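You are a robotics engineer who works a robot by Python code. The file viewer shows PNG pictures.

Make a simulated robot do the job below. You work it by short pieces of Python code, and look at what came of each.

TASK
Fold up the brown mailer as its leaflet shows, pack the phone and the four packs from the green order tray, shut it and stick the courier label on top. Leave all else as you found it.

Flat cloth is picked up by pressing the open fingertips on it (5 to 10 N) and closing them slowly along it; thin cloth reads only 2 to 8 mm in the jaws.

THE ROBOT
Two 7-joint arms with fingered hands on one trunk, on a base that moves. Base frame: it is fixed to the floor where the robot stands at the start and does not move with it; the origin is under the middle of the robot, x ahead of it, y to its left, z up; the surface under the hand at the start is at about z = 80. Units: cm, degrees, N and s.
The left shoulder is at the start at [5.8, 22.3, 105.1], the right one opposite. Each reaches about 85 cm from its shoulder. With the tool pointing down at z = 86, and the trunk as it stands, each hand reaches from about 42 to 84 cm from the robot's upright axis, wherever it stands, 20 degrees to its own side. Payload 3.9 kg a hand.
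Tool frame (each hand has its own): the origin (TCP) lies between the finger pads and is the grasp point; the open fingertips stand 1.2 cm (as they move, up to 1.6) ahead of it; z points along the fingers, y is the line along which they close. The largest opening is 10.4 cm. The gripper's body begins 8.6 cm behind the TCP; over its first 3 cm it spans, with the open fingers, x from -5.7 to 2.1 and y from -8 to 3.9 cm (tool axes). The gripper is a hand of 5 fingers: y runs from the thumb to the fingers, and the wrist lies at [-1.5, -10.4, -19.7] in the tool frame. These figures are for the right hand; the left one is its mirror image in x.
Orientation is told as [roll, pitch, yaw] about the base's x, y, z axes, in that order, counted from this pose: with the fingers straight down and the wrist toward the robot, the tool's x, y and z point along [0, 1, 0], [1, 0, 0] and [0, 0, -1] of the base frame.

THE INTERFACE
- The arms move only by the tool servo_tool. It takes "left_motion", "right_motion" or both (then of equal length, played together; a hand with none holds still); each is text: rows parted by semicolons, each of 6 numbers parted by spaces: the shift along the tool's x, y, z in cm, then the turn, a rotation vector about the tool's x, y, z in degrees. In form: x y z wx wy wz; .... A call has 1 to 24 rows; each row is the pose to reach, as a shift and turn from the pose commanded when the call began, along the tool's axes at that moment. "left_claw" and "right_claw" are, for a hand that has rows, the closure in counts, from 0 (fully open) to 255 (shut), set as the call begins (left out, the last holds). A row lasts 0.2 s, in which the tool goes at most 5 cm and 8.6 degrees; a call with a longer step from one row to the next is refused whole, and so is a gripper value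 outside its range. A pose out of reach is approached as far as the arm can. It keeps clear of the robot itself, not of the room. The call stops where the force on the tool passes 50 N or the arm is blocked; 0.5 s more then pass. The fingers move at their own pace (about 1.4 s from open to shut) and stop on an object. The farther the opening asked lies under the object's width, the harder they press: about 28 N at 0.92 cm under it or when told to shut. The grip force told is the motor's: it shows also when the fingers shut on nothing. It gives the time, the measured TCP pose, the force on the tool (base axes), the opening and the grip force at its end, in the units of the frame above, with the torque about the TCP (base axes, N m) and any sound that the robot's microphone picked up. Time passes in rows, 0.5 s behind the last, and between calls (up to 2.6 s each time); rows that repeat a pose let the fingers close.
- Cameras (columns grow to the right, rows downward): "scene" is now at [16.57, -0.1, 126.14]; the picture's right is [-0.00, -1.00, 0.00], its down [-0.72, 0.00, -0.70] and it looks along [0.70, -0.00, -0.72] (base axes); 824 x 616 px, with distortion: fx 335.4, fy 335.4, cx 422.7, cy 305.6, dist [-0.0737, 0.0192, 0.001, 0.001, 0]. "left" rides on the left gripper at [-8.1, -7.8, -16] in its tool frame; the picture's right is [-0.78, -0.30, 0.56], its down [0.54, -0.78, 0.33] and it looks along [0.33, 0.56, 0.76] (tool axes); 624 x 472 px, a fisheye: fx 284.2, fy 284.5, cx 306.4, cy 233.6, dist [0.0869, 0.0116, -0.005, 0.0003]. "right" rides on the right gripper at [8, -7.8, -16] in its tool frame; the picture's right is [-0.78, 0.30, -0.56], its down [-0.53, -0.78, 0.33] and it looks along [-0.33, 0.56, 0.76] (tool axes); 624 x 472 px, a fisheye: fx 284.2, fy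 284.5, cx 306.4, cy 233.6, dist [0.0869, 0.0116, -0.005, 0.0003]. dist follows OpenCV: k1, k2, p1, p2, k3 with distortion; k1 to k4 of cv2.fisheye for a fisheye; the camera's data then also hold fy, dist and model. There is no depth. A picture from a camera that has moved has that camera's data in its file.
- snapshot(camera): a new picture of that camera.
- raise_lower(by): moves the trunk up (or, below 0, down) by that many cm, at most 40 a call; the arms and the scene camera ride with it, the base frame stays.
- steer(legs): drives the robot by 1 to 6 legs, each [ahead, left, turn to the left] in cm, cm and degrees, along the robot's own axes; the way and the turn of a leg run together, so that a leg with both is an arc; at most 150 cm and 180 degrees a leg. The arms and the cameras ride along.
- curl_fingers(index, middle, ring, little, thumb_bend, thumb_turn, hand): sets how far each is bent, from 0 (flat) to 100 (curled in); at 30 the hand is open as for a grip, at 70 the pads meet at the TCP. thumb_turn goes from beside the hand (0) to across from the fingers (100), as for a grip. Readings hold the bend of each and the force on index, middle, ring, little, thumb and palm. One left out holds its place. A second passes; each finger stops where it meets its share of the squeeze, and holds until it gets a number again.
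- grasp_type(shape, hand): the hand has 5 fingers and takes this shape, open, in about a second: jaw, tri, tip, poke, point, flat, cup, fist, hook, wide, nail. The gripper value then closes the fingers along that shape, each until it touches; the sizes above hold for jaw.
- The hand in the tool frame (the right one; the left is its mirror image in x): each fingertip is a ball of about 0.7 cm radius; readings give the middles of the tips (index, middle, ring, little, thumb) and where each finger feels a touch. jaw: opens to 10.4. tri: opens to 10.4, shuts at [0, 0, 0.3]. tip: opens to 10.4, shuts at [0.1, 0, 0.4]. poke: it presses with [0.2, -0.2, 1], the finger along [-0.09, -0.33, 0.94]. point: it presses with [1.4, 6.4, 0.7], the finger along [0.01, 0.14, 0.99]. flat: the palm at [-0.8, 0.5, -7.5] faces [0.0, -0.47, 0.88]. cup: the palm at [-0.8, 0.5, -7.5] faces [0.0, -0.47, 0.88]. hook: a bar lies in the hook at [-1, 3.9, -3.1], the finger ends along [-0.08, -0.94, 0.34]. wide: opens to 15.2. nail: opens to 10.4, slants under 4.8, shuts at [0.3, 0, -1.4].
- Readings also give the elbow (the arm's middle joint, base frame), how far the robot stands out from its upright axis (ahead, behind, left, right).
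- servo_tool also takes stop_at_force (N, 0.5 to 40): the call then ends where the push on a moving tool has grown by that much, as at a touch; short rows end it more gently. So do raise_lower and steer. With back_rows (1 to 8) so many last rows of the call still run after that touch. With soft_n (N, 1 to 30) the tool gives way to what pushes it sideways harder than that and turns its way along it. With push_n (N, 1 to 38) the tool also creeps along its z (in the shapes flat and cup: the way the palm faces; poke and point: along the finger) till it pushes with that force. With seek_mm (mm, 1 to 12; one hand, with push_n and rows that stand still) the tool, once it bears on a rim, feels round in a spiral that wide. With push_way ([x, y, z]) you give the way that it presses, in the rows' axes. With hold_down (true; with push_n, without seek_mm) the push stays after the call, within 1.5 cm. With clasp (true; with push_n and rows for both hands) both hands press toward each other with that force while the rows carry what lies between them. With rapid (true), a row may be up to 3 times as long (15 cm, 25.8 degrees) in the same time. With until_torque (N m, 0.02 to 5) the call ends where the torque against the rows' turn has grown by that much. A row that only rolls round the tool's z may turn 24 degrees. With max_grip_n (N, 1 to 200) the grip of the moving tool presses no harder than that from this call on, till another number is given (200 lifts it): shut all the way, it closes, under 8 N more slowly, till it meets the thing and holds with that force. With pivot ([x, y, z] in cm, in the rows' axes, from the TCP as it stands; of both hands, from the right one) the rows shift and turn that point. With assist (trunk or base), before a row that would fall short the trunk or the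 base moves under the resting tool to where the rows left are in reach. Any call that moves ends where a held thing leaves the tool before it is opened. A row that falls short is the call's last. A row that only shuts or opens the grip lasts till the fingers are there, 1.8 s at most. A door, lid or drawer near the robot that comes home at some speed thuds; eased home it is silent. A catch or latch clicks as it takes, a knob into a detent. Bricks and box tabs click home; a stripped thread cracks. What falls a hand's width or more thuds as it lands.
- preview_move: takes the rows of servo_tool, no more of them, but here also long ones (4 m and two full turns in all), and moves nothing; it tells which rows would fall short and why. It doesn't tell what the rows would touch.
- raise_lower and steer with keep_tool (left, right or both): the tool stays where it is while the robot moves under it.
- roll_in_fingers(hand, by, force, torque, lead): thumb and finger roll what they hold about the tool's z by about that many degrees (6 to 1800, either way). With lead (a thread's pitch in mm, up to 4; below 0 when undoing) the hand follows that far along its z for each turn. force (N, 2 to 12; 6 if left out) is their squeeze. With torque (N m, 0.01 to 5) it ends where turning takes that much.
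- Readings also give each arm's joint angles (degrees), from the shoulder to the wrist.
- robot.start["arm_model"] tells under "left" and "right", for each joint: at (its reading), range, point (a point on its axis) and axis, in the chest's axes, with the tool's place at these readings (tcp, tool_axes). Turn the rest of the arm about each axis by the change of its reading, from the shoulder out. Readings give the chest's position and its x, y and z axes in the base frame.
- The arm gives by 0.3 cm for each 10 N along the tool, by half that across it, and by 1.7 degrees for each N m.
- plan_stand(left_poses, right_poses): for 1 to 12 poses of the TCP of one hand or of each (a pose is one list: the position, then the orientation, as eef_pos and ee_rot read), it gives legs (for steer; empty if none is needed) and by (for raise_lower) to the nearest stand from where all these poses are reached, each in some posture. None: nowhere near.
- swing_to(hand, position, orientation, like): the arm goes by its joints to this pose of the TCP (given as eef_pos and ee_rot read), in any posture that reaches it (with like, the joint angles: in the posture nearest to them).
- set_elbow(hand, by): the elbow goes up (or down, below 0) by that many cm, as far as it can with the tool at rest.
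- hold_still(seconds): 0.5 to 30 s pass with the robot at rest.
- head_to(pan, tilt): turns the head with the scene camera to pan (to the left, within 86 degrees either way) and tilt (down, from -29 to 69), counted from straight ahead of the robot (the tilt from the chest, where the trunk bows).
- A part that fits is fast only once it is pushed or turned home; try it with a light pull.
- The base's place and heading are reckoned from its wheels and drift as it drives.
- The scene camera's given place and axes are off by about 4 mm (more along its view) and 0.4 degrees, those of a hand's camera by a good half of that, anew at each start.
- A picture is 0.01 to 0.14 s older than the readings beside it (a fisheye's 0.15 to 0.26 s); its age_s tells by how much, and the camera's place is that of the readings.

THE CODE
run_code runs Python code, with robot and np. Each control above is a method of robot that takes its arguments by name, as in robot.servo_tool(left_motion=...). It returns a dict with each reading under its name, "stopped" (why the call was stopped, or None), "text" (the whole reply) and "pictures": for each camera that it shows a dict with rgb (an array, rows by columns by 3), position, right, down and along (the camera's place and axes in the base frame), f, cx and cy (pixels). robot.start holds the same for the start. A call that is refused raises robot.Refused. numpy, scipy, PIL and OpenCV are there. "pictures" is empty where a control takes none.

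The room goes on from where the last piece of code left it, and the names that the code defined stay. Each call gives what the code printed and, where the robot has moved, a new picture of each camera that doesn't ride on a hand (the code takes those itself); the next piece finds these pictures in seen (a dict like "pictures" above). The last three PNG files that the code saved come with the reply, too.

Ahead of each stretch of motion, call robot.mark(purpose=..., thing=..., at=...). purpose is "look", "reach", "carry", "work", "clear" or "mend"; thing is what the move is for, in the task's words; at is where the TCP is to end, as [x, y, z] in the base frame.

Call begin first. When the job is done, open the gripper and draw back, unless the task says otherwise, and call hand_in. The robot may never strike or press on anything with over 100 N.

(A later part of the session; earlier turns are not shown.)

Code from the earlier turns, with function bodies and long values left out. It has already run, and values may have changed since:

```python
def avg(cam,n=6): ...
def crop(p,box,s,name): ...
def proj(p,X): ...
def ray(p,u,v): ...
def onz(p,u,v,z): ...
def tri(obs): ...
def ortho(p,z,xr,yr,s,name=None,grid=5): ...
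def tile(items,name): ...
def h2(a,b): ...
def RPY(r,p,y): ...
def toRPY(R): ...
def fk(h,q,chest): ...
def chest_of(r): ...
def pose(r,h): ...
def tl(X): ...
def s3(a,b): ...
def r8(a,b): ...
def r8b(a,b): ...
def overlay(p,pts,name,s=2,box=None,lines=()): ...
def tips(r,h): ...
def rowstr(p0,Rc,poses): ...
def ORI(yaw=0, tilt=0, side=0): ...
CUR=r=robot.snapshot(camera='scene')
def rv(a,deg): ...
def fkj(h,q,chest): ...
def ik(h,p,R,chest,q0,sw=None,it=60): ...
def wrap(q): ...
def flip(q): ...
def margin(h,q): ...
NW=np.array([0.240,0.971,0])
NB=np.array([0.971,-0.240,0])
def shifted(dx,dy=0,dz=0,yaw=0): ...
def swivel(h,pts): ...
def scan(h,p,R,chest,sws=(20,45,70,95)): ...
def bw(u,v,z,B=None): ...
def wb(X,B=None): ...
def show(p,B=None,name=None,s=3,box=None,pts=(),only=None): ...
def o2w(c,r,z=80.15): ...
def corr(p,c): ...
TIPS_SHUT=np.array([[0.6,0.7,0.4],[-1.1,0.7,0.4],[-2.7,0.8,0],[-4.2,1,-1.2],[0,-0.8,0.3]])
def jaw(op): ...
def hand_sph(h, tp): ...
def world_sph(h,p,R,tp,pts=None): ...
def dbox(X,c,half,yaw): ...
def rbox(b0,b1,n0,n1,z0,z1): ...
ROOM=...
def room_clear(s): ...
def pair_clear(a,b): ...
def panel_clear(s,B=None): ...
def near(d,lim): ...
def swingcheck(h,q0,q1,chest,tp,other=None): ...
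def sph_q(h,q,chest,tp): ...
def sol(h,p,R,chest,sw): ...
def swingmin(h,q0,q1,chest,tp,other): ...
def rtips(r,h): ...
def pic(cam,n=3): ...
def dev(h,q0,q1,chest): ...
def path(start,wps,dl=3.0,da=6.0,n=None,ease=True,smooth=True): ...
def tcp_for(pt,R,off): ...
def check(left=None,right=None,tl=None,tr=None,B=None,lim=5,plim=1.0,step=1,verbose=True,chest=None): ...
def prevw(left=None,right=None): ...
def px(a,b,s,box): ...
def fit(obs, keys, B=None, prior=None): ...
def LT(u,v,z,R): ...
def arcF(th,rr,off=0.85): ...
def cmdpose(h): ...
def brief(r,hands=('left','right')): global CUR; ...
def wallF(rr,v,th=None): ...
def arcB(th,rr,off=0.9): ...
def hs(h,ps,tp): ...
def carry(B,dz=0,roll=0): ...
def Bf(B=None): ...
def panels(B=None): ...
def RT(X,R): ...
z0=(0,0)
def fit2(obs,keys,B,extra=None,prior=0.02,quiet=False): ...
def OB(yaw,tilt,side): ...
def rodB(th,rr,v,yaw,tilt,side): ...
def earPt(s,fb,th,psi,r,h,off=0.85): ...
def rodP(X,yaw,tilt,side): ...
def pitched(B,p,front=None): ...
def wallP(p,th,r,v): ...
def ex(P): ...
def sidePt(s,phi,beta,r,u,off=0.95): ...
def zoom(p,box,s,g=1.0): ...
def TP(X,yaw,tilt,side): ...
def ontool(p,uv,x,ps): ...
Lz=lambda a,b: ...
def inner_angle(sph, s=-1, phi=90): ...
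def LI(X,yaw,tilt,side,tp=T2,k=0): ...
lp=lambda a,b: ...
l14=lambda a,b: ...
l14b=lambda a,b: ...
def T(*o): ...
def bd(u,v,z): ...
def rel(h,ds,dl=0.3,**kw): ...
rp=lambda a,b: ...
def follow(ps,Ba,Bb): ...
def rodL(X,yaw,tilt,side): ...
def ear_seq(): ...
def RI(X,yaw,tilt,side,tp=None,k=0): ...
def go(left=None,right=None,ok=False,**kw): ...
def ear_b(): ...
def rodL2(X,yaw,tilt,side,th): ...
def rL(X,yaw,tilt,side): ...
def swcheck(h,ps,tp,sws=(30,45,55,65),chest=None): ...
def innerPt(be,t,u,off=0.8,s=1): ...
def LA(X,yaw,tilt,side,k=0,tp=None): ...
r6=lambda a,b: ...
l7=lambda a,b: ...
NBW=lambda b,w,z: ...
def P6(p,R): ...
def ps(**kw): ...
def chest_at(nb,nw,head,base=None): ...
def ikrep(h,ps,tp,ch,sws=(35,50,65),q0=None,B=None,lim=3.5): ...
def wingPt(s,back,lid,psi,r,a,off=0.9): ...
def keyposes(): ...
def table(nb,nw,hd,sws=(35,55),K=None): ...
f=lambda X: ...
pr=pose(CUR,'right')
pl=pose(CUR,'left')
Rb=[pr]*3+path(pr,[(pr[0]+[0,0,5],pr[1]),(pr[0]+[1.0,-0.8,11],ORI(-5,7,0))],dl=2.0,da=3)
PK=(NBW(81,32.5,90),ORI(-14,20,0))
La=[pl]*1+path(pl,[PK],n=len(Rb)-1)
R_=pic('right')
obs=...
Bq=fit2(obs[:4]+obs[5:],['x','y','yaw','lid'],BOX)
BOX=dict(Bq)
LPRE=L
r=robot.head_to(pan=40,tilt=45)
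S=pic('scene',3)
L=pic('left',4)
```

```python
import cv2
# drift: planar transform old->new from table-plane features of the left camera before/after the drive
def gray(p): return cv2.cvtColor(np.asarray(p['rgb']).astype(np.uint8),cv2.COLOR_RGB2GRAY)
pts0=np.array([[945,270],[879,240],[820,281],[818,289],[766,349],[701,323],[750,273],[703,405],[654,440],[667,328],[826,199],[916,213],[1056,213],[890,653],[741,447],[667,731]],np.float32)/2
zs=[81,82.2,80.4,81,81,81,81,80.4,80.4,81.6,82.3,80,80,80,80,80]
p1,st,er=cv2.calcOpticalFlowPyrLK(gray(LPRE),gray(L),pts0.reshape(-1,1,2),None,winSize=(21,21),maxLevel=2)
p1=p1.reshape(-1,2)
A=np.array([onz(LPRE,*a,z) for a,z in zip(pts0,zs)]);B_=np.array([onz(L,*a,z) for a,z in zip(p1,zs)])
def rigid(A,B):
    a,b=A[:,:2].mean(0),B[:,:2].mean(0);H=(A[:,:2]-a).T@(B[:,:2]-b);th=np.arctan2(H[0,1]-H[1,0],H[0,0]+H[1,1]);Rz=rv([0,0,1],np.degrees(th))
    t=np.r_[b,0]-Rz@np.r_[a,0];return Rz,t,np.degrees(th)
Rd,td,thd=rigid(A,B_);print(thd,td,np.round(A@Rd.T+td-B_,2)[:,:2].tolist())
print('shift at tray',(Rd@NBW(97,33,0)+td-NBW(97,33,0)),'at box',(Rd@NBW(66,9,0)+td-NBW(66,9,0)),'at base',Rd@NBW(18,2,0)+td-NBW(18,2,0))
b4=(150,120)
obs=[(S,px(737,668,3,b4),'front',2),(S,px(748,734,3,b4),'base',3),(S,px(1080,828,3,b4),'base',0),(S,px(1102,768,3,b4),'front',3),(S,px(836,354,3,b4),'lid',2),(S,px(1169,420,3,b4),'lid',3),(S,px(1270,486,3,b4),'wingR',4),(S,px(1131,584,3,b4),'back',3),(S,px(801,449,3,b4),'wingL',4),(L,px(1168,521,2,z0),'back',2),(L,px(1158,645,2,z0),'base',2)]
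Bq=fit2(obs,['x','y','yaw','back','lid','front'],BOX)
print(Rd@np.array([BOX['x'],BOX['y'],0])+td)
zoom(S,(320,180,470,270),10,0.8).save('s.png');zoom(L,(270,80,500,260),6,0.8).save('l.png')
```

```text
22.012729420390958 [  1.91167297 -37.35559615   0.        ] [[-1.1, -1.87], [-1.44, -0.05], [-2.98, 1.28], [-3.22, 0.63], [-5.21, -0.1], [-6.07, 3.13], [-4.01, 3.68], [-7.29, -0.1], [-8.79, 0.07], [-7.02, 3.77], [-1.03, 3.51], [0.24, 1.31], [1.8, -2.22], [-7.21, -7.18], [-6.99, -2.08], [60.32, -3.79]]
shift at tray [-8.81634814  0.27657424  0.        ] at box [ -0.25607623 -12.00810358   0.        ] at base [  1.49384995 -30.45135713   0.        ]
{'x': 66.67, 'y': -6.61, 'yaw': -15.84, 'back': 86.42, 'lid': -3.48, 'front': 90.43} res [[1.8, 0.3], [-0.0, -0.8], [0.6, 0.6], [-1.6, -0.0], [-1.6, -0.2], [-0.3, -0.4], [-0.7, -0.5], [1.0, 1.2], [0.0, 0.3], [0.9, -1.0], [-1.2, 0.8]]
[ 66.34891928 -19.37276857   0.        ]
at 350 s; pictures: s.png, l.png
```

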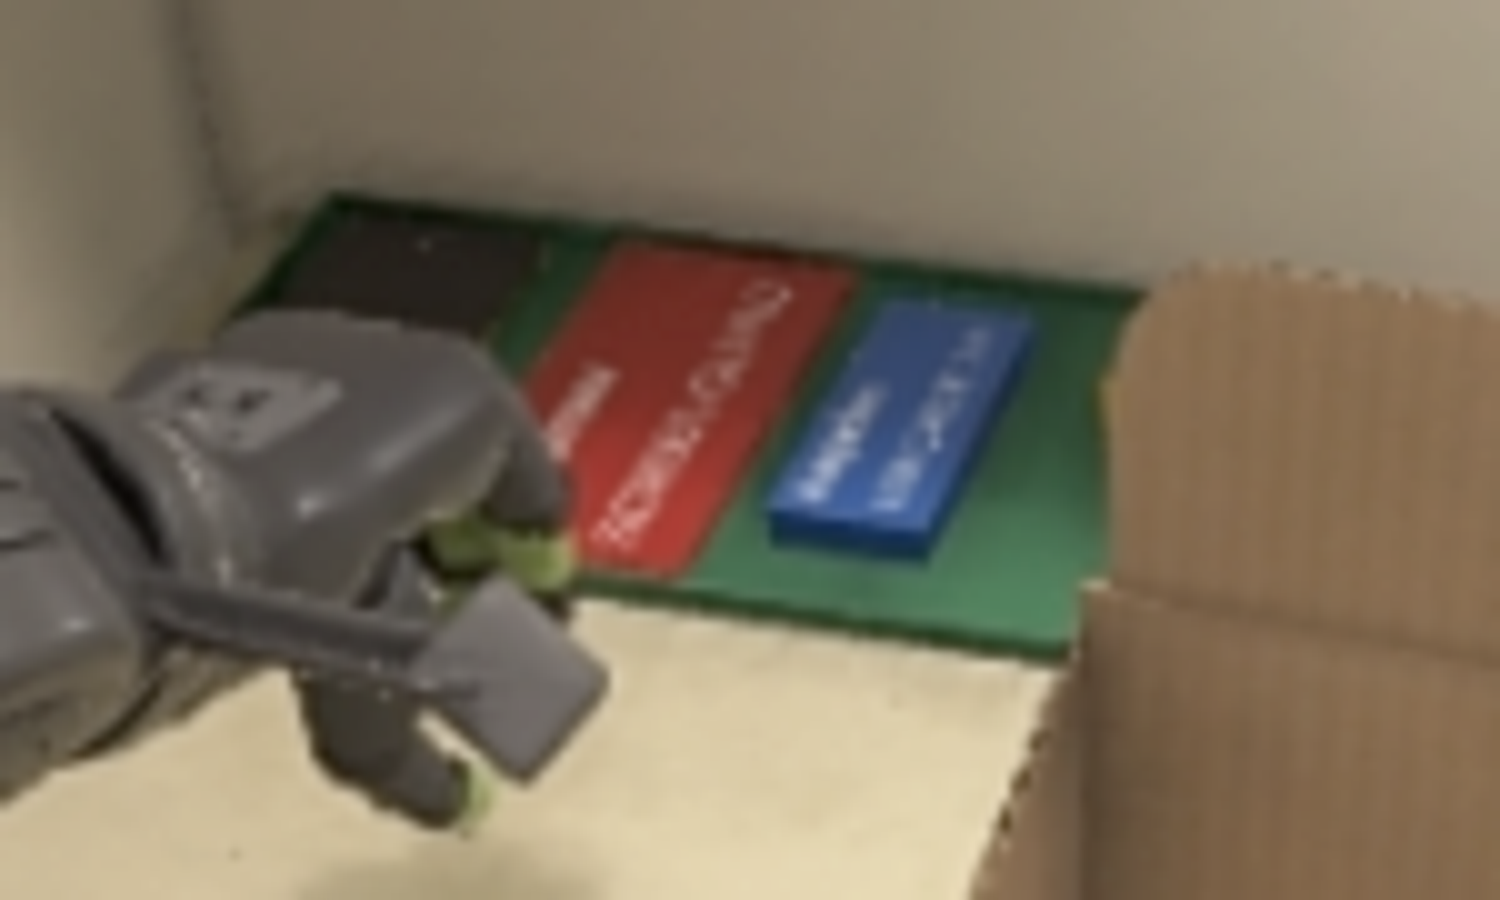

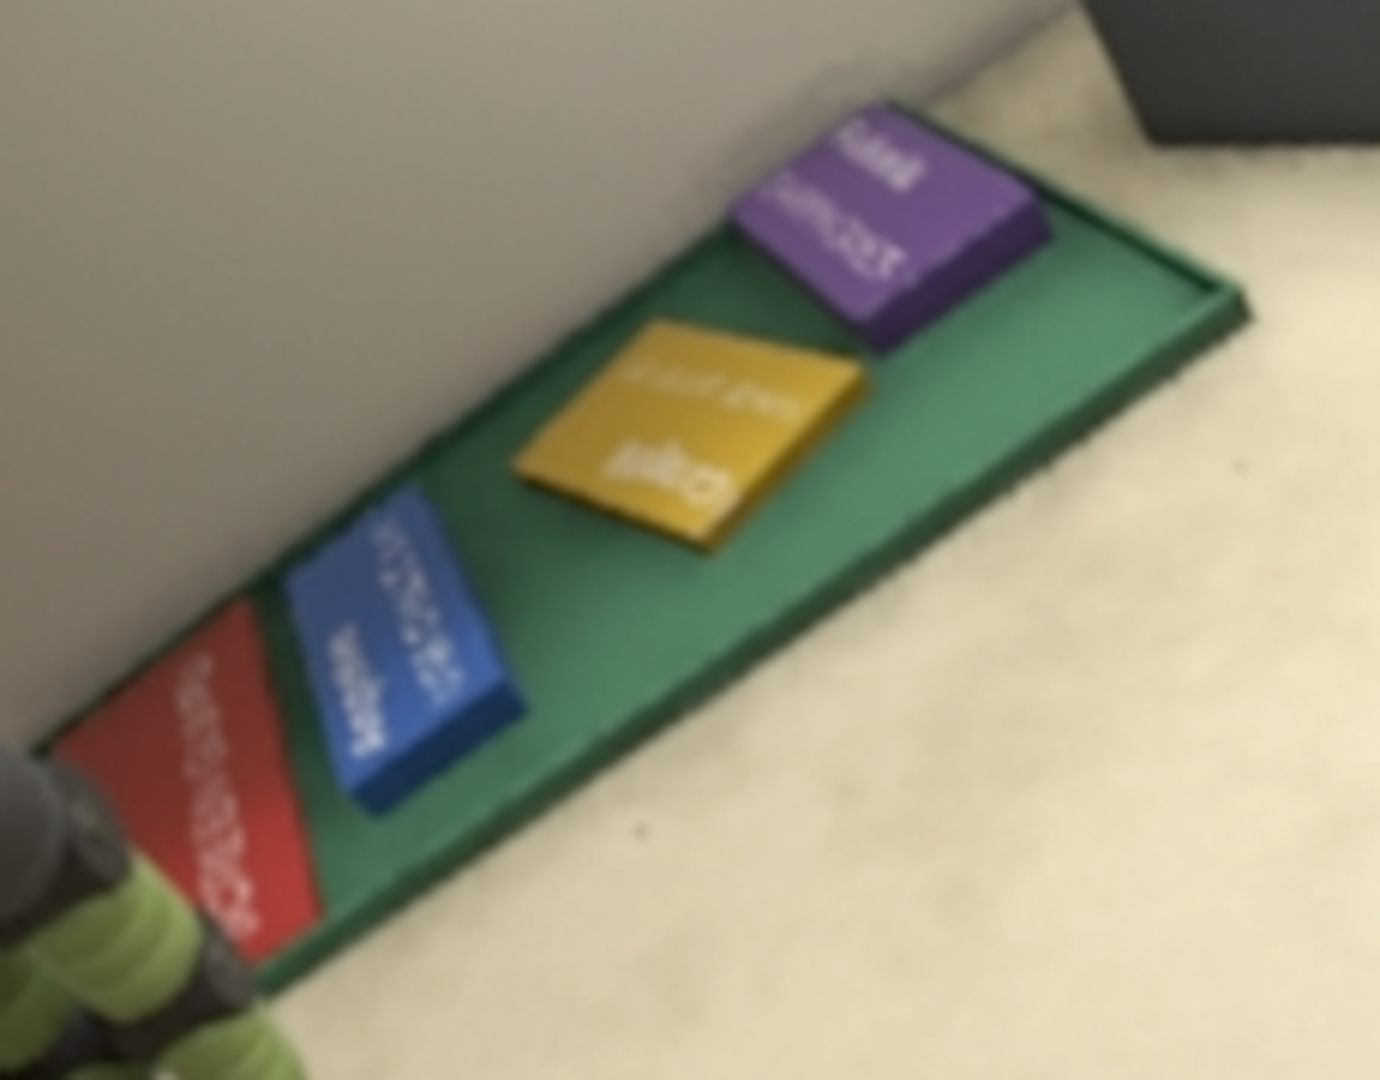

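```python
Rd,td,thd=rigid(A[:15],B_[:15]);print(thd,td,np.round(A@Rd.T+td-B_,2)[:15,:2].tolist())
print('shift at tray',(Rd@NBW(97,33,0)+td-NBW(97,33,0)),'at box',(Rd@NBW(66,9,0)+td-NBW(66,9,0)),'at base',Rd@NBW(18,2,0)+td-NBW(18,2,0))
f=lambda X:tuple(round(float(v),2) for v in (X@NB,X@NW,X[2]))
bl=(270,80);bs=(320,180)
for nm,uv,z in [('rim out top NR',(1238,287),81),('rim out bottom NR',(1254,316),79.95),('rim out bottom',(272,997),79.95),('rim out bottom mid',(800,640),79.95),('rim top mid',(780,622),81),('blue bottom FL',(377,820),80.35),('blue bottom FR',(528,716),80.35),('blue top FR',(502,668),81.6),('blue top FL',(352,775),81.6),('red FR',(324,915),80.8)]:
    print(nm,f(onz(L,*px(*uv,6,bl),z)))
for nm,uv,z in [('rim out bottom',(1060,668),79.95),('rim out bottom',(590,600),79.95),('blue bottom FL',(770,550),80.35),('blue bottom FR',(928,566),80.35),('blue top FR',(930,533),81.6),('blue top FL',(768,512),81.6),('tray FL',(335,190),81)]:
    print('S',nm,f(onz(S,*px(*uv,10,bs),z)))
for a,b in [((502,668),(930,533)),((352,775),(768,512)),((528,716),(928,566)),((377,820),(770,550)),((412,482),(1037,315)),((283,580),(885,296)),((247,597),(860,268))]:
    X,res=tri([(L,*px(*a,6,bl)),(S,*px(*b,10,bs))]);print(f(X),np.round(res,2))
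```

```text
1.284689172341503 [-0.24364313 -0.75843454  0.        ] [[0.03, -0.14], [0.09, -0.18], [0.04, -0.03], [0.06, -0.08], [0.02, -0.03], [0.13, 0.07], [0.17, -0.02], [-0.02, -0.02], [0.03, 0.1], [0.08, 0.03], [0.13, -0.08], [0.08, -0.12], [0.05, -0.22], [-0.86, 0.72], [-0.03, -0.0]]
shift at tray [-0.46577715  1.52861979  0.        ] at box [-0.1010893   0.72859745  0.        ] at base [-0.19484194 -0.35521526  0.        ]
rim out top NR (96.95, 14.06, 81.0)
rim out bottom NR (97.26, 13.84, 79.95)
rim out bottom (96.46, 39.74, 79.95)
rim out bottom mid (96.73, 25.58, 79.95)
rim top mid (96.21, 25.72, 81.0)
blue bottom FL (99.46, 35.92, 80.35)
blue bottom FR (99.51, 31.59, 80.35)
blue top FR (99.85, 31.4, 81.6)
blue top FL (99.74, 35.69, 81.6)
red FR (96.83, 37.54, 80.8)
S rim out bottom (96.58, 26.71, 79.95)
S rim out bottom (96.06, 40.17, 79.95)
S blue bottom FL (99.01, 35.92, 80.35)
S blue bottom FR (99.45, 31.42, 80.35)
S blue top FR (99.28, 31.23, 81.6)
S blue top FL (99.05, 35.88, 81.6)
S tray FL (112.71, 56.05, 81.0)
(99.12, 31.22, 81.9) [0.16 0.16]
(96.39, 34.66, 83.68) [0.03 0.03]
(100.04, 31.67, 79.94) [0.05 0.05]
(97.62, 35.31, 81.52) [0.07 0.07]
(110.17, 31.71, 81.75) [0.03 0.03]
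(109.56, 36.18, 82.01) [0.02 0.02]
(112.48, 38.09, 80.91) [0.06 0.06]
at 350 s; pictures: none, as the robot has not moved
```

```python
RIM0=NBW(96.27,33.3,81.3)
Rd=rv([0,0,1],1.1);c0=NBW(18.3,1,0);td=c0-Rd@c0
for k,(c,hsz,yw) in list(ROOM.items()): ROOM[k]=(Rd@c+td,hsz,yw+1.1)
NB=Rd@NB;NW=Rd@NW;TY=-12.8
print(f(RIM0));BOX=dict(Bq)
tg=(RIM0+[0,0,2.6],ORI(TY,10,0))
La=path(pose(CUR,'left'),[(RIM0+[0,0,5.0]-5*NB,ORI(TY,13,0)),tg],dl=2.4,da=4);print(len(La));check(left=La,lim=3,plim=1.5,step=2)
robot.mark(purpose='reach',thing='green order tray',at=RIM0.round(1).tolist())
r=go(left=La)
S=pic('scene',3);L=pic('left',4)
tp_=tips(CUR,'left');print([f(t) for t in tp_])
dn=[t+[0,0,80.35-t[2]] for t in tp_[:3]]+[tp_[4]+[0,0,79.95-tp_[4][2]]]
overlay(L,dn,'l.png',4,(200,130,500,380),[]);overlay(S,dn,'s.png',8,(300,170,470,280),[])
```

```text
(96.93, 31.46, 81.3)
9
0  l:[86.8 13.5 89.6] {'wallL': 0.5}{} pair 38.4
2  l:[90.2 12.3 88.6] {'wallL': 1.8}{} pair 38.0
4  l:[94.8 10.8 87. ] {}{} pair 36.8
6  l:[98.9  9.8 85.3] {}{} pair 35.6
8  l:[101.5   9.2  83.9] {'table': 2.4}{} pair 34.7
t 352.3 stopped: None
left [101.45, 9.24, 83.96] [-0.1, -10.0, -13.0] F [0.2, 0.4, -1.1] op 2.39 g 0.1 ff [0.1, 0.0, 0.0, 0.0, 0.0, 0.0] q [43, 51, -21, 62, 41, -50, 16] sw 54 {'table': 2.5}
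[(98.74, 30.82, 83.9), (98.76, 32.56, 83.94), (98.81, 34.22, 84.3), (98.79, 35.71, 85.48), (95.07, 31.51, 83.25)]
at 352 s; pictures: scene, l.png, s.png
```

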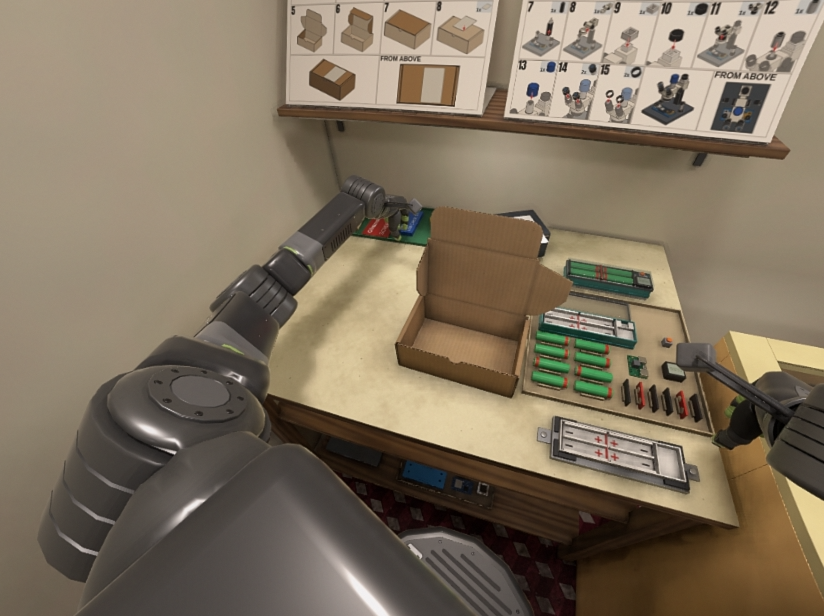

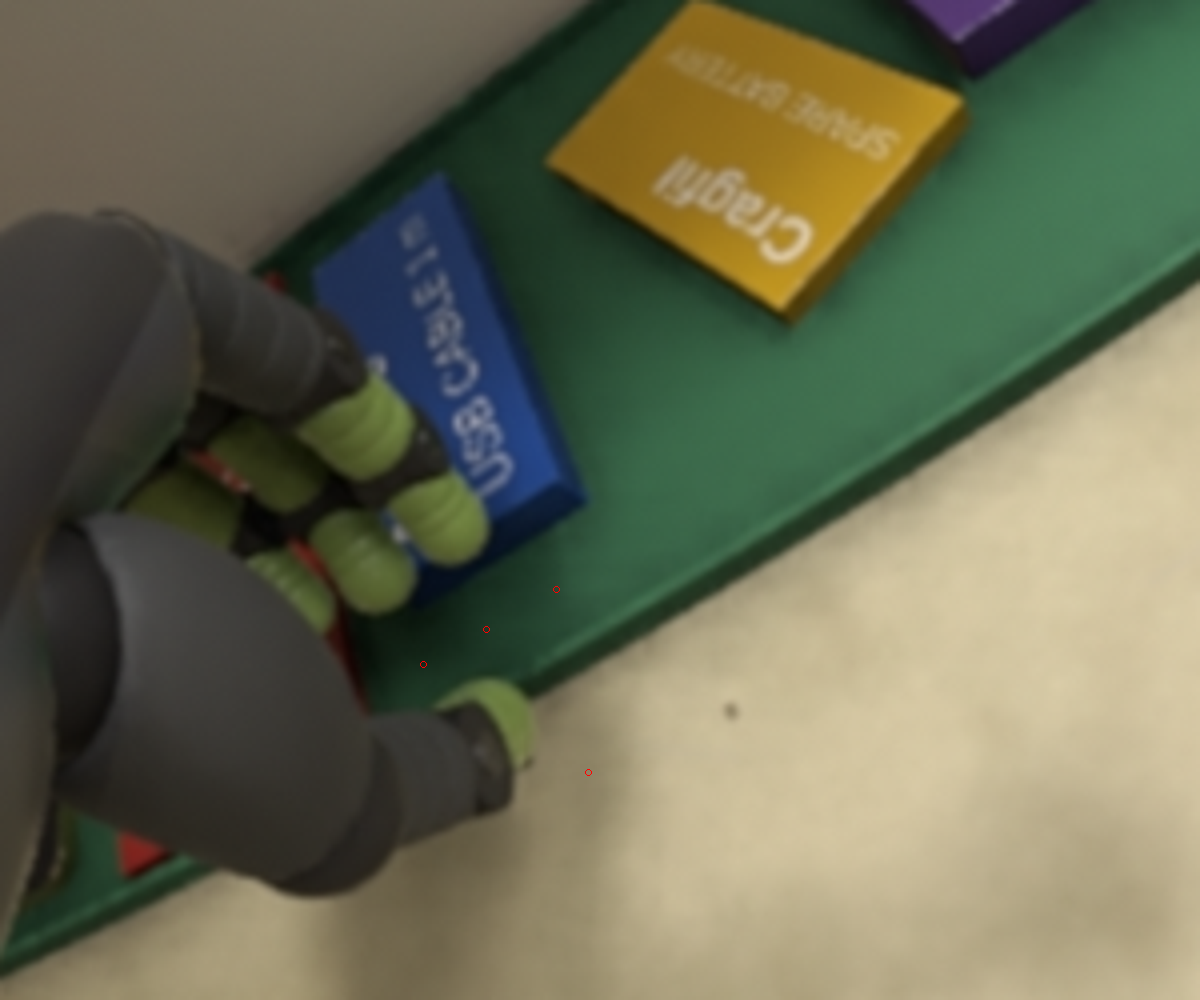

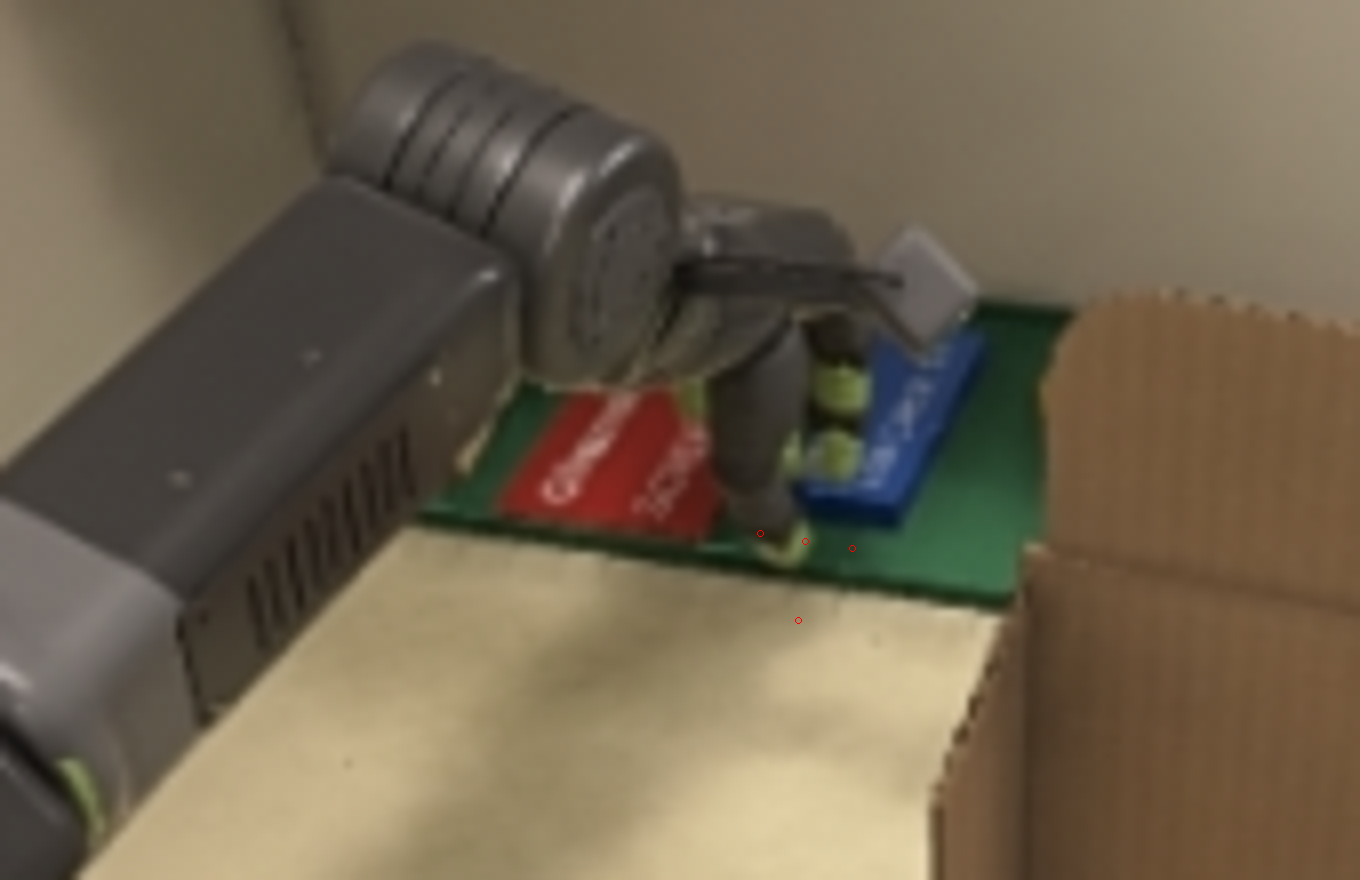

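```python
bl=(200,130);Lprev=L
for nm,uv,z in [('rim bottom',(540,697),79.95),('rim bottom',(1198,280),79.95),('rim bottom',(215,872),79.95),('rim top',(540,668),81),('rim top',(1198,250),81),('rim top',(2,952),81),('blue bottom FR',(588,500),80.35),('blue bottom',(418,608),80.35),('blue top FR',(563,468),81.7),('red FL',(128,876),80.8),('red right',(366,705),80.8)]:
    print(nm,f(onz(L,*px(*uv,4,bl),z)))
bl0=(270,80)
for nm,a,b in [('yellow FL top',(700,540),(783,308)),('yellow FR top',(868,365),(962,97)),('yellow BL top',(512,465),(547,160)),('blue FR top',(502,668),(563,468)),('blue BR top',(412,482),(441,173)),('blue BL top',(283,580),(312,272)),('blue FR bot',(528,716),(588,500)),('purple FL bot',(880,356),(975,79))]:
    pass
LA=[v for v in [globals().get('LPRE')]]
print([ (np.round(proj(L,t)[0],1)-np.array(bl))*4 for t in tips(CUR,'left')[[0,1,4]]])
```

```text
rim bottom (97.0, 32.03, 79.95)
rim bottom (97.2, 17.65, 79.95)
rim bottom (96.93, 41.23, 79.95)
rim top (96.94, 31.36, 81.0)
rim top (97.06, 17.63, 81.0)
rim top (96.95, 48.2, 81.0)
blue bottom FR (100.23, 29.52, 80.35)
blue bottom (100.18, 34.03, 80.35)
blue top FR (100.17, 29.31, 81.7)
red FL (97.4, 43.29, 80.8)
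red right (98.35, 35.55, 80.8)
[array([450.4, 516.4]), array([374.4, 562.8]), array([487.6, 723.6])]
at 352 s; pictures: none, as the robot has not moved
```

```python
robot.mark(purpose='reach',thing='green order tray',at=RIM0.round(1).tolist())
p,R=pose(CUR,'left');p1=RIM0-0.15*NB
r=go(left=path((p,R),[(p1+[0,0,0.6],R)],n=4,ease=False)+path((p1+[0,0,0.6],R),[(p1+[0,0,-0.4],R)],n=5,ease=False),stop_at_force=2)
print([f(t) for t in tips(CUR,'left')])
pp=pose(CUR,'left')
assert pp[0][2]<81.7
r=go(left=[(pp[0]+0.25*NB+[0,0,0.03],pp[1])],keep=True,prev=False,left_claw=255,max_grip_n=18)
print([f(t) for t in tips(CUR,'left')])
L=pic('left',2);overlay(L,[],'l.png',4,(200,130,500,380),[])
```

```text
t 354.5 stopped: stopped in row 8 (left hand): the force on the tool changed by as much as was asked; the commanded pose now lies on the row's line, as far along as the tool got
left [101.4, 9.11, 81.64] [-0.2, -10.0, -13.0] F [-0.7, -0.1, 1.7] op 2.14 g 0.1 ff [0.1, 0.1, 0.0, 0.1, 1.5, 0.0] q [42, 50, -21, 60, 40, -47, 16] sw 54 {'table': 0.2}
  > left_touch: [-, -, -, -, [-0.53, -2.23, 1.22]]
[(98.72, 30.68, 81.58), (98.74, 32.42, 81.62), (98.79, 34.08, 81.97), (98.77, 35.58, 83.15), (95.05, 31.37, 80.93)]
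t 356.0 stopped: None
left [101.66, 9.13, 81.83] [-0.1, -10.1, -13.0] F [0.5, 1.0, 1.8] op 0.0 g 5.1 ff [2.8, 0.1, 1.3, 0.0, 3.8, 0.0] q [42, 50, -21, 59, 40, -47, 16] sw 54 {'table': 0.8}
  > left_touch: [[-0.51, 0.1, 0.68], -, [3.24, 0.12, 0.95], -, [0.06, -0.05, 0.67]]
[(97.74, 30.76, 81.54), (97.72, 32.52, 81.61), (97.53, 34.18, 81.78), (97.14, 35.78, 83.15), (96.78, 31.39, 81.56)]
at 356 s; pictures: scene, l.png
```

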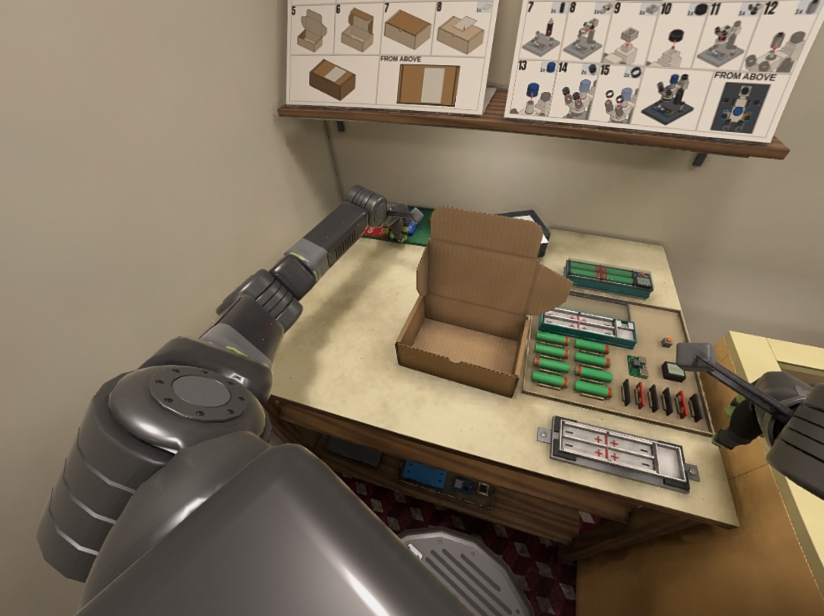

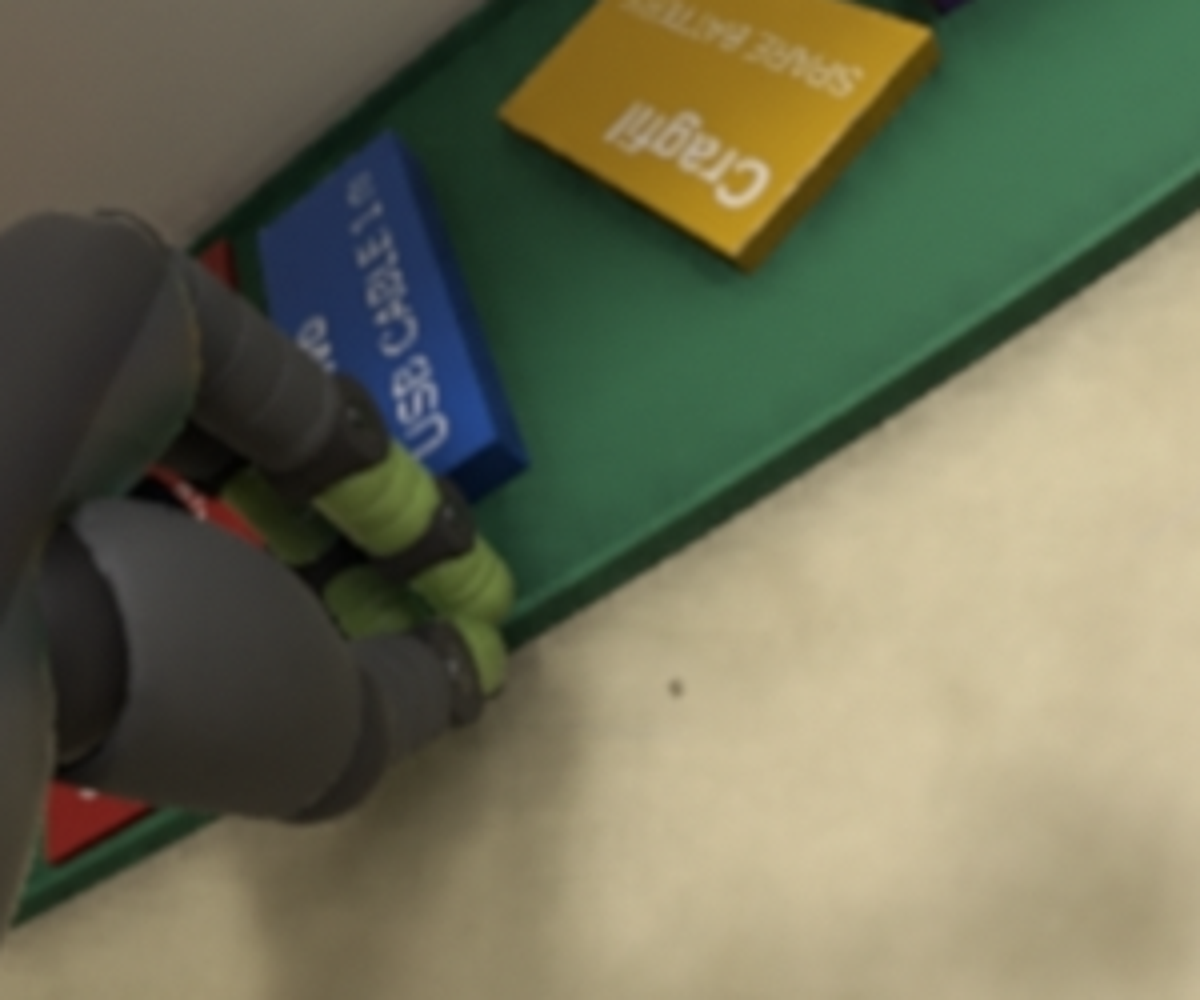

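```python
robot.mark(purpose='mend',thing='green order tray',at=(RIM0+0.2*NB).round(1).tolist())
pp=pose(CUR,'left');R2=ORI(TY,7,0);q=(pp[0]-0.05*NB,R2)
r=go(left=[(pp[0],pp[1]),q,q],keep=True,prev=False,left_claw=222)
pp=pose(CUR,'left')
r=go(left=[pp]*5,keep=True,prev=False,push_n=6,push_way=list(pp[1].T@[0,0,-1]))
print([f(t) for t in tips(CUR,'left')])
pp=pose(CUR,'left')
assert pp[0][2]<81.6
r=go(left=[pp]*4,keep=True,prev=False,left_claw=255,max_grip_n=16,push_n=6,push_way=list(pp[1].T@[0,0,-1]))
print([f(t) for t in tips(CUR,'left')])
L=pic('left',2);overlay(L,[],'l.png',4,(200,130,500,380),[])
```

```text
t 357.5 stopped: None
left [101.47, 8.9, 81.83] [0.4, -7.1, -12.4] F [1.3, -0.2, 0.4] op 1.42 g 0.0 ff [0.1, 0.1, 0.0, 0.0, 0.0, 0.0] q [45, 49, -22, 57, 40, -51, 14] sw 53 {'table': 0.6}
t 358.7 stopped: None
left [101.5, 9.11, 81.38] [0.4, -7.2, -12.4] F [-0.67, 0.56, 3.38] op 1.19 g 0.0 ff [0.1, 0.0, 0.0, 0.1, 6.6, 0.0] q [45, 49, -22, 56, 40, -50, 14] sw 53 {'table': 0.2}
  > left_touch: [-, -, -, -, [-0.22, -1.72, 1.25]]
[(98.53, 30.79, 81.17), (98.39, 32.45, 81.15), (98.36, 34.13, 81.59), (98.47, 35.55, 82.82), (95.59, 31.32, 80.9)]
t 360.0 stopped: None
left [101.64, 9.02, 81.42] [0.5, -7.1, -12.8] F [0.24, 0.09, 5.64] op 0.0 g 16.4 ff [7.0, 4.5, 7.3, 0.0, 15.3, 0.0] q [45, 48, -22, 56, 40, -50, 14] sw 53 {'table': 0.3}
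  > left_touch: [[-0.6, 0.29, 0.41], [1.03, 0.23, 0.51], [2.82, 0.25, 0.5], -, [0.03, -0.12, 0.44]]
[(97.86, 30.74, 81.18), (97.96, 32.29, 81.13), (97.59, 34.13, 81.35), (97.45, 35.55, 82.65), (96.61, 31.29, 81.05)]
at 360 s; pictures: scene, l.png
```

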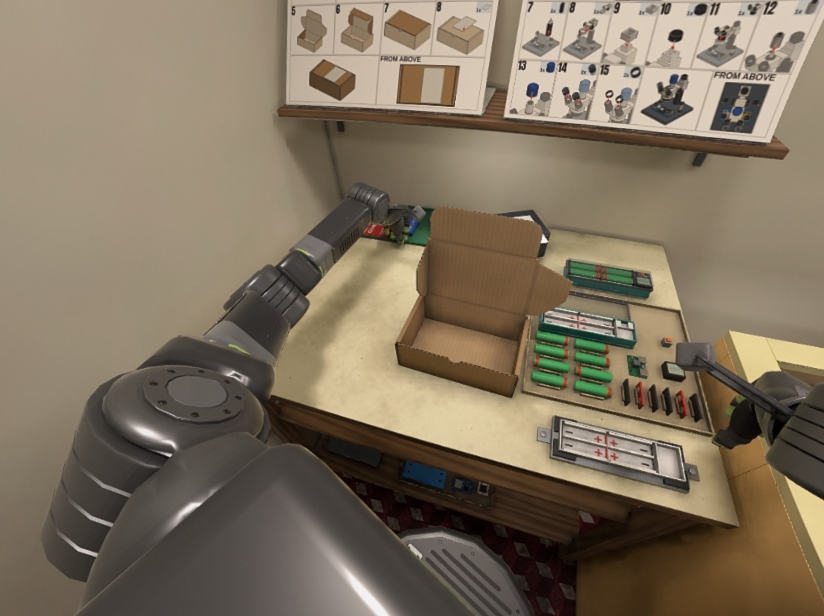

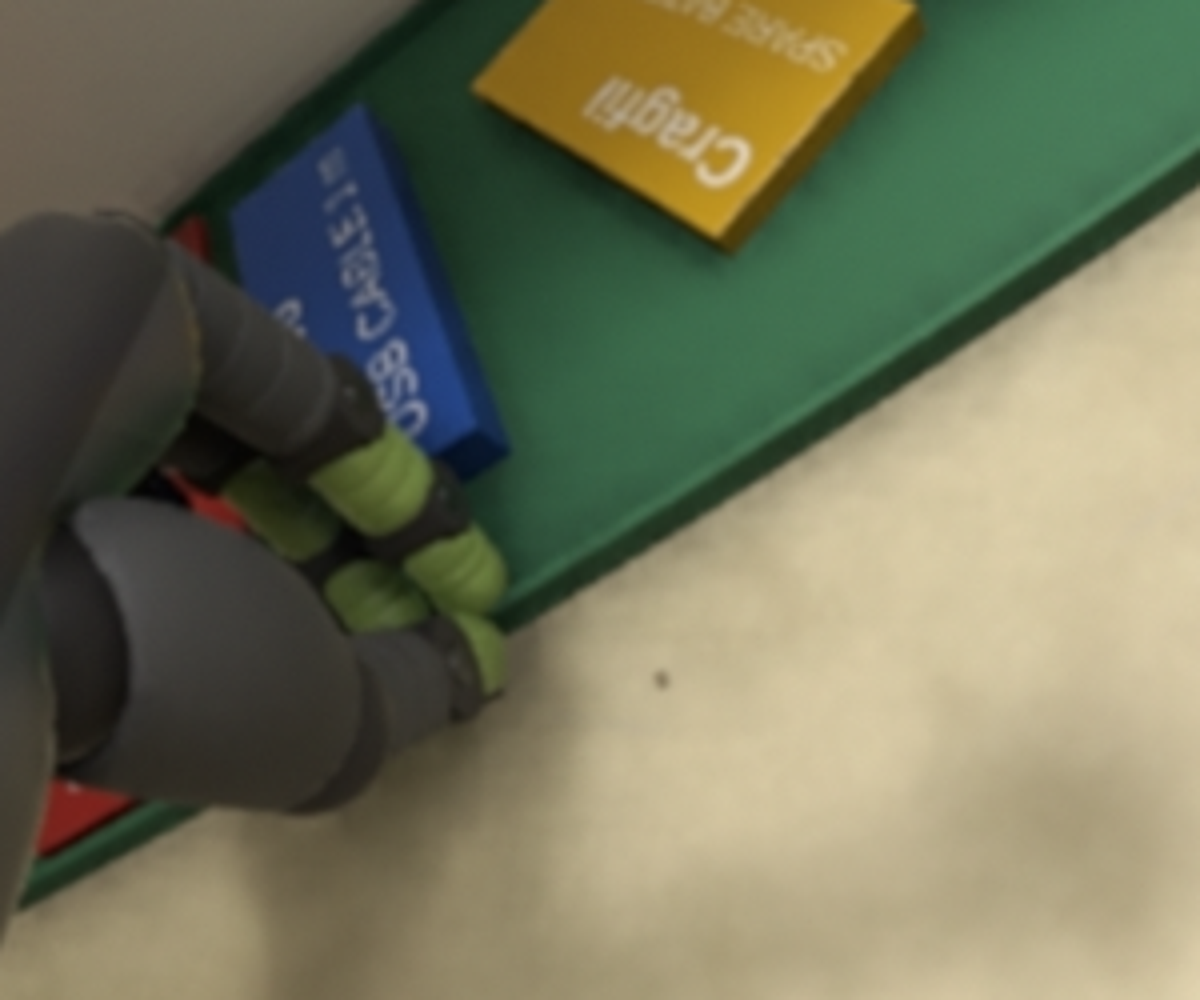

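```python
TRAY_HOME=pose(CUR,'left');LHOME=L
p,R=TRAY_HOME;end=(p-21*NB,R)
print(ikrep('left',end,TIPS_SHUT,chest_of(CUR),(50,70,90),B=BOX,lim=6))
robot.mark(purpose='carry',thing='green order tray (draw it within reach)',at=end[0].round(1).tolist())
r=go(left=path((p,R),[(p-7*NB,R)],dl=1.0),keep=True,push_n=3,push_way=list(R.T@[0,0,-1]),ok=True)
print([f(t) for t in tips(CUR,'left')])
L=pic('left',2);S=pic('scene',2);overlay(L,[],'l.png',2,None,[]);overlay(S,[],'s.png',6,(270,160,490,310),[])
```

```text
sw50 [-8, 44, 20, 112, 29, -68, 25] m32 d39 {}
    sw70 [-16, 59, 14, 112, 32, -59, 42] m32 d39 {'wallL': 1.5}
    sw90 [-25, 75, 10, 112, 32, -50, 59] m32 d39 {'wallL': -1.0}
t 362.4 stopped: None
left [94.69, 10.67, 81.41] [0.3, -7.1, -12.7] F [2.8, -1.1, 2.3] op 0.0 g 15.9 ff [7.6, 5.8, 3.9, 0.1, 13.5, 0.0] q [26, 58, -16, 80, 40, -54, 28] sw 64 {'table': 0.3}
  > left_touch: [[-0.53, 0.31, 0.61], [1.06, 0.32, 0.56], [3.0, 0.23, 0.57], -, [0.0, -0.08, 0.48]]
[(90.73, 30.74, 81.1), (90.76, 32.49, 81.09), (90.42, 34.11, 81.4), (90.3, 35.63, 82.63), (89.55, 31.33, 81.04)]
at 362 s; pictures: scene, l.png, s.png
```

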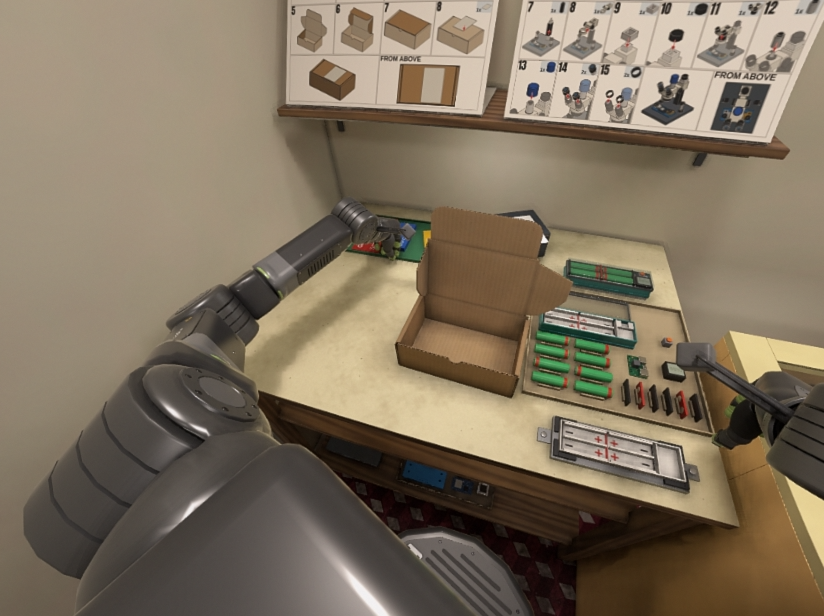

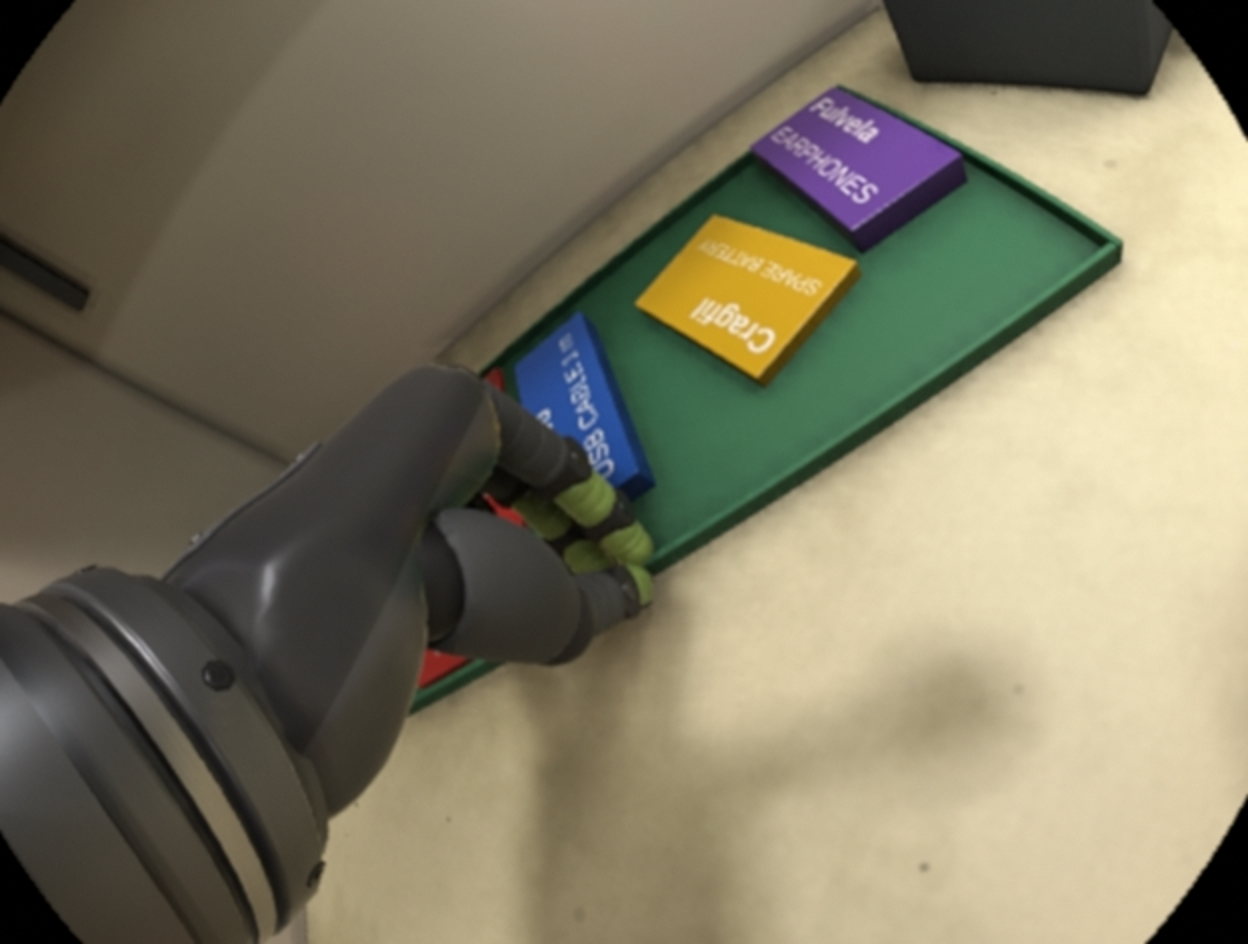

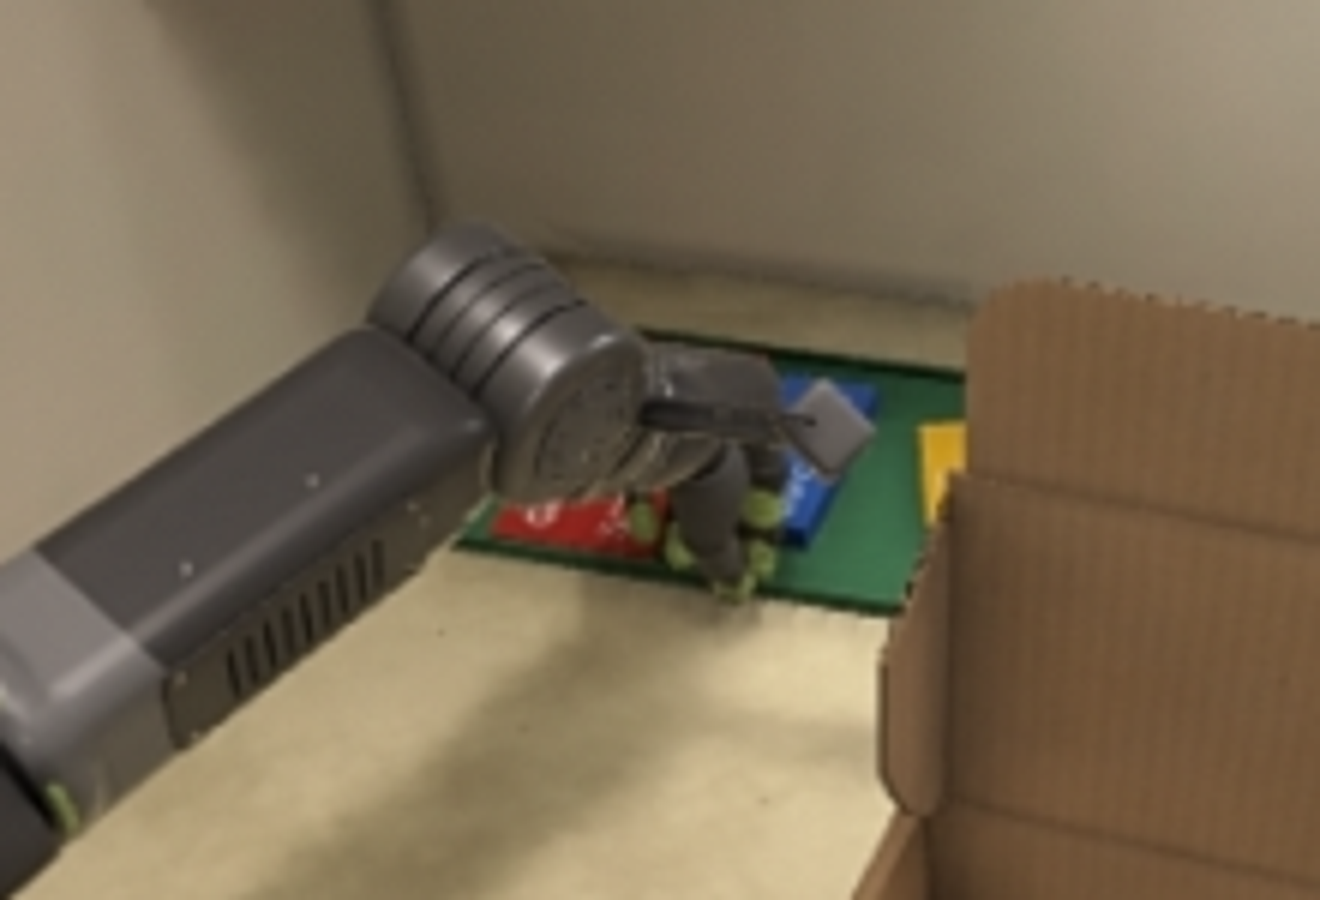

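```python
LT1=L;p,R=pose(CUR,'left')
r=go(left=path((p,R),[(np.r_[end[0][:2],p[2]],R)],dl=1.3),keep=True,push_n=3,push_way=list(R.T@[0,0,-1]),ok=True)
print([f(t) for t in tips(CUR,'left')]);TRAY_OUT=pose(CUR,'left')
L=pic('left',4);S=pic('scene',4);overlay(L,[],'l.png',2,None,[]);overlay(S,[],'s.png',6,(270,180,490,330),[])
```

```text
t 365.4 stopped: None
left [81.3, 13.72, 81.52] [0.2, -7.2, -12.7] F [3.6, -1.5, 4.2] op 0.0 g 15.3 ff [7.3, 6.4, 1.8, 0.1, 11.7, 0.0] q [-22, 69, 12, 112, 33, -53, 52] sw 82 {'wallL': -0.5, 'table': 0.5}
  > left_touch: [[-0.54, 0.34, 0.52], [1.13, 0.25, 0.51], [3.07, 0.25, 0.71], -, [0.07, -0.04, 0.48]]
[(77.13, 30.7, 81.28), (77.07, 32.57, 81.31), (76.63, 34.15, 81.58), (76.56, 35.64, 82.73), (75.9, 31.46, 81.24)]
at 365 s; pictures: scene, l.png, s.png
```

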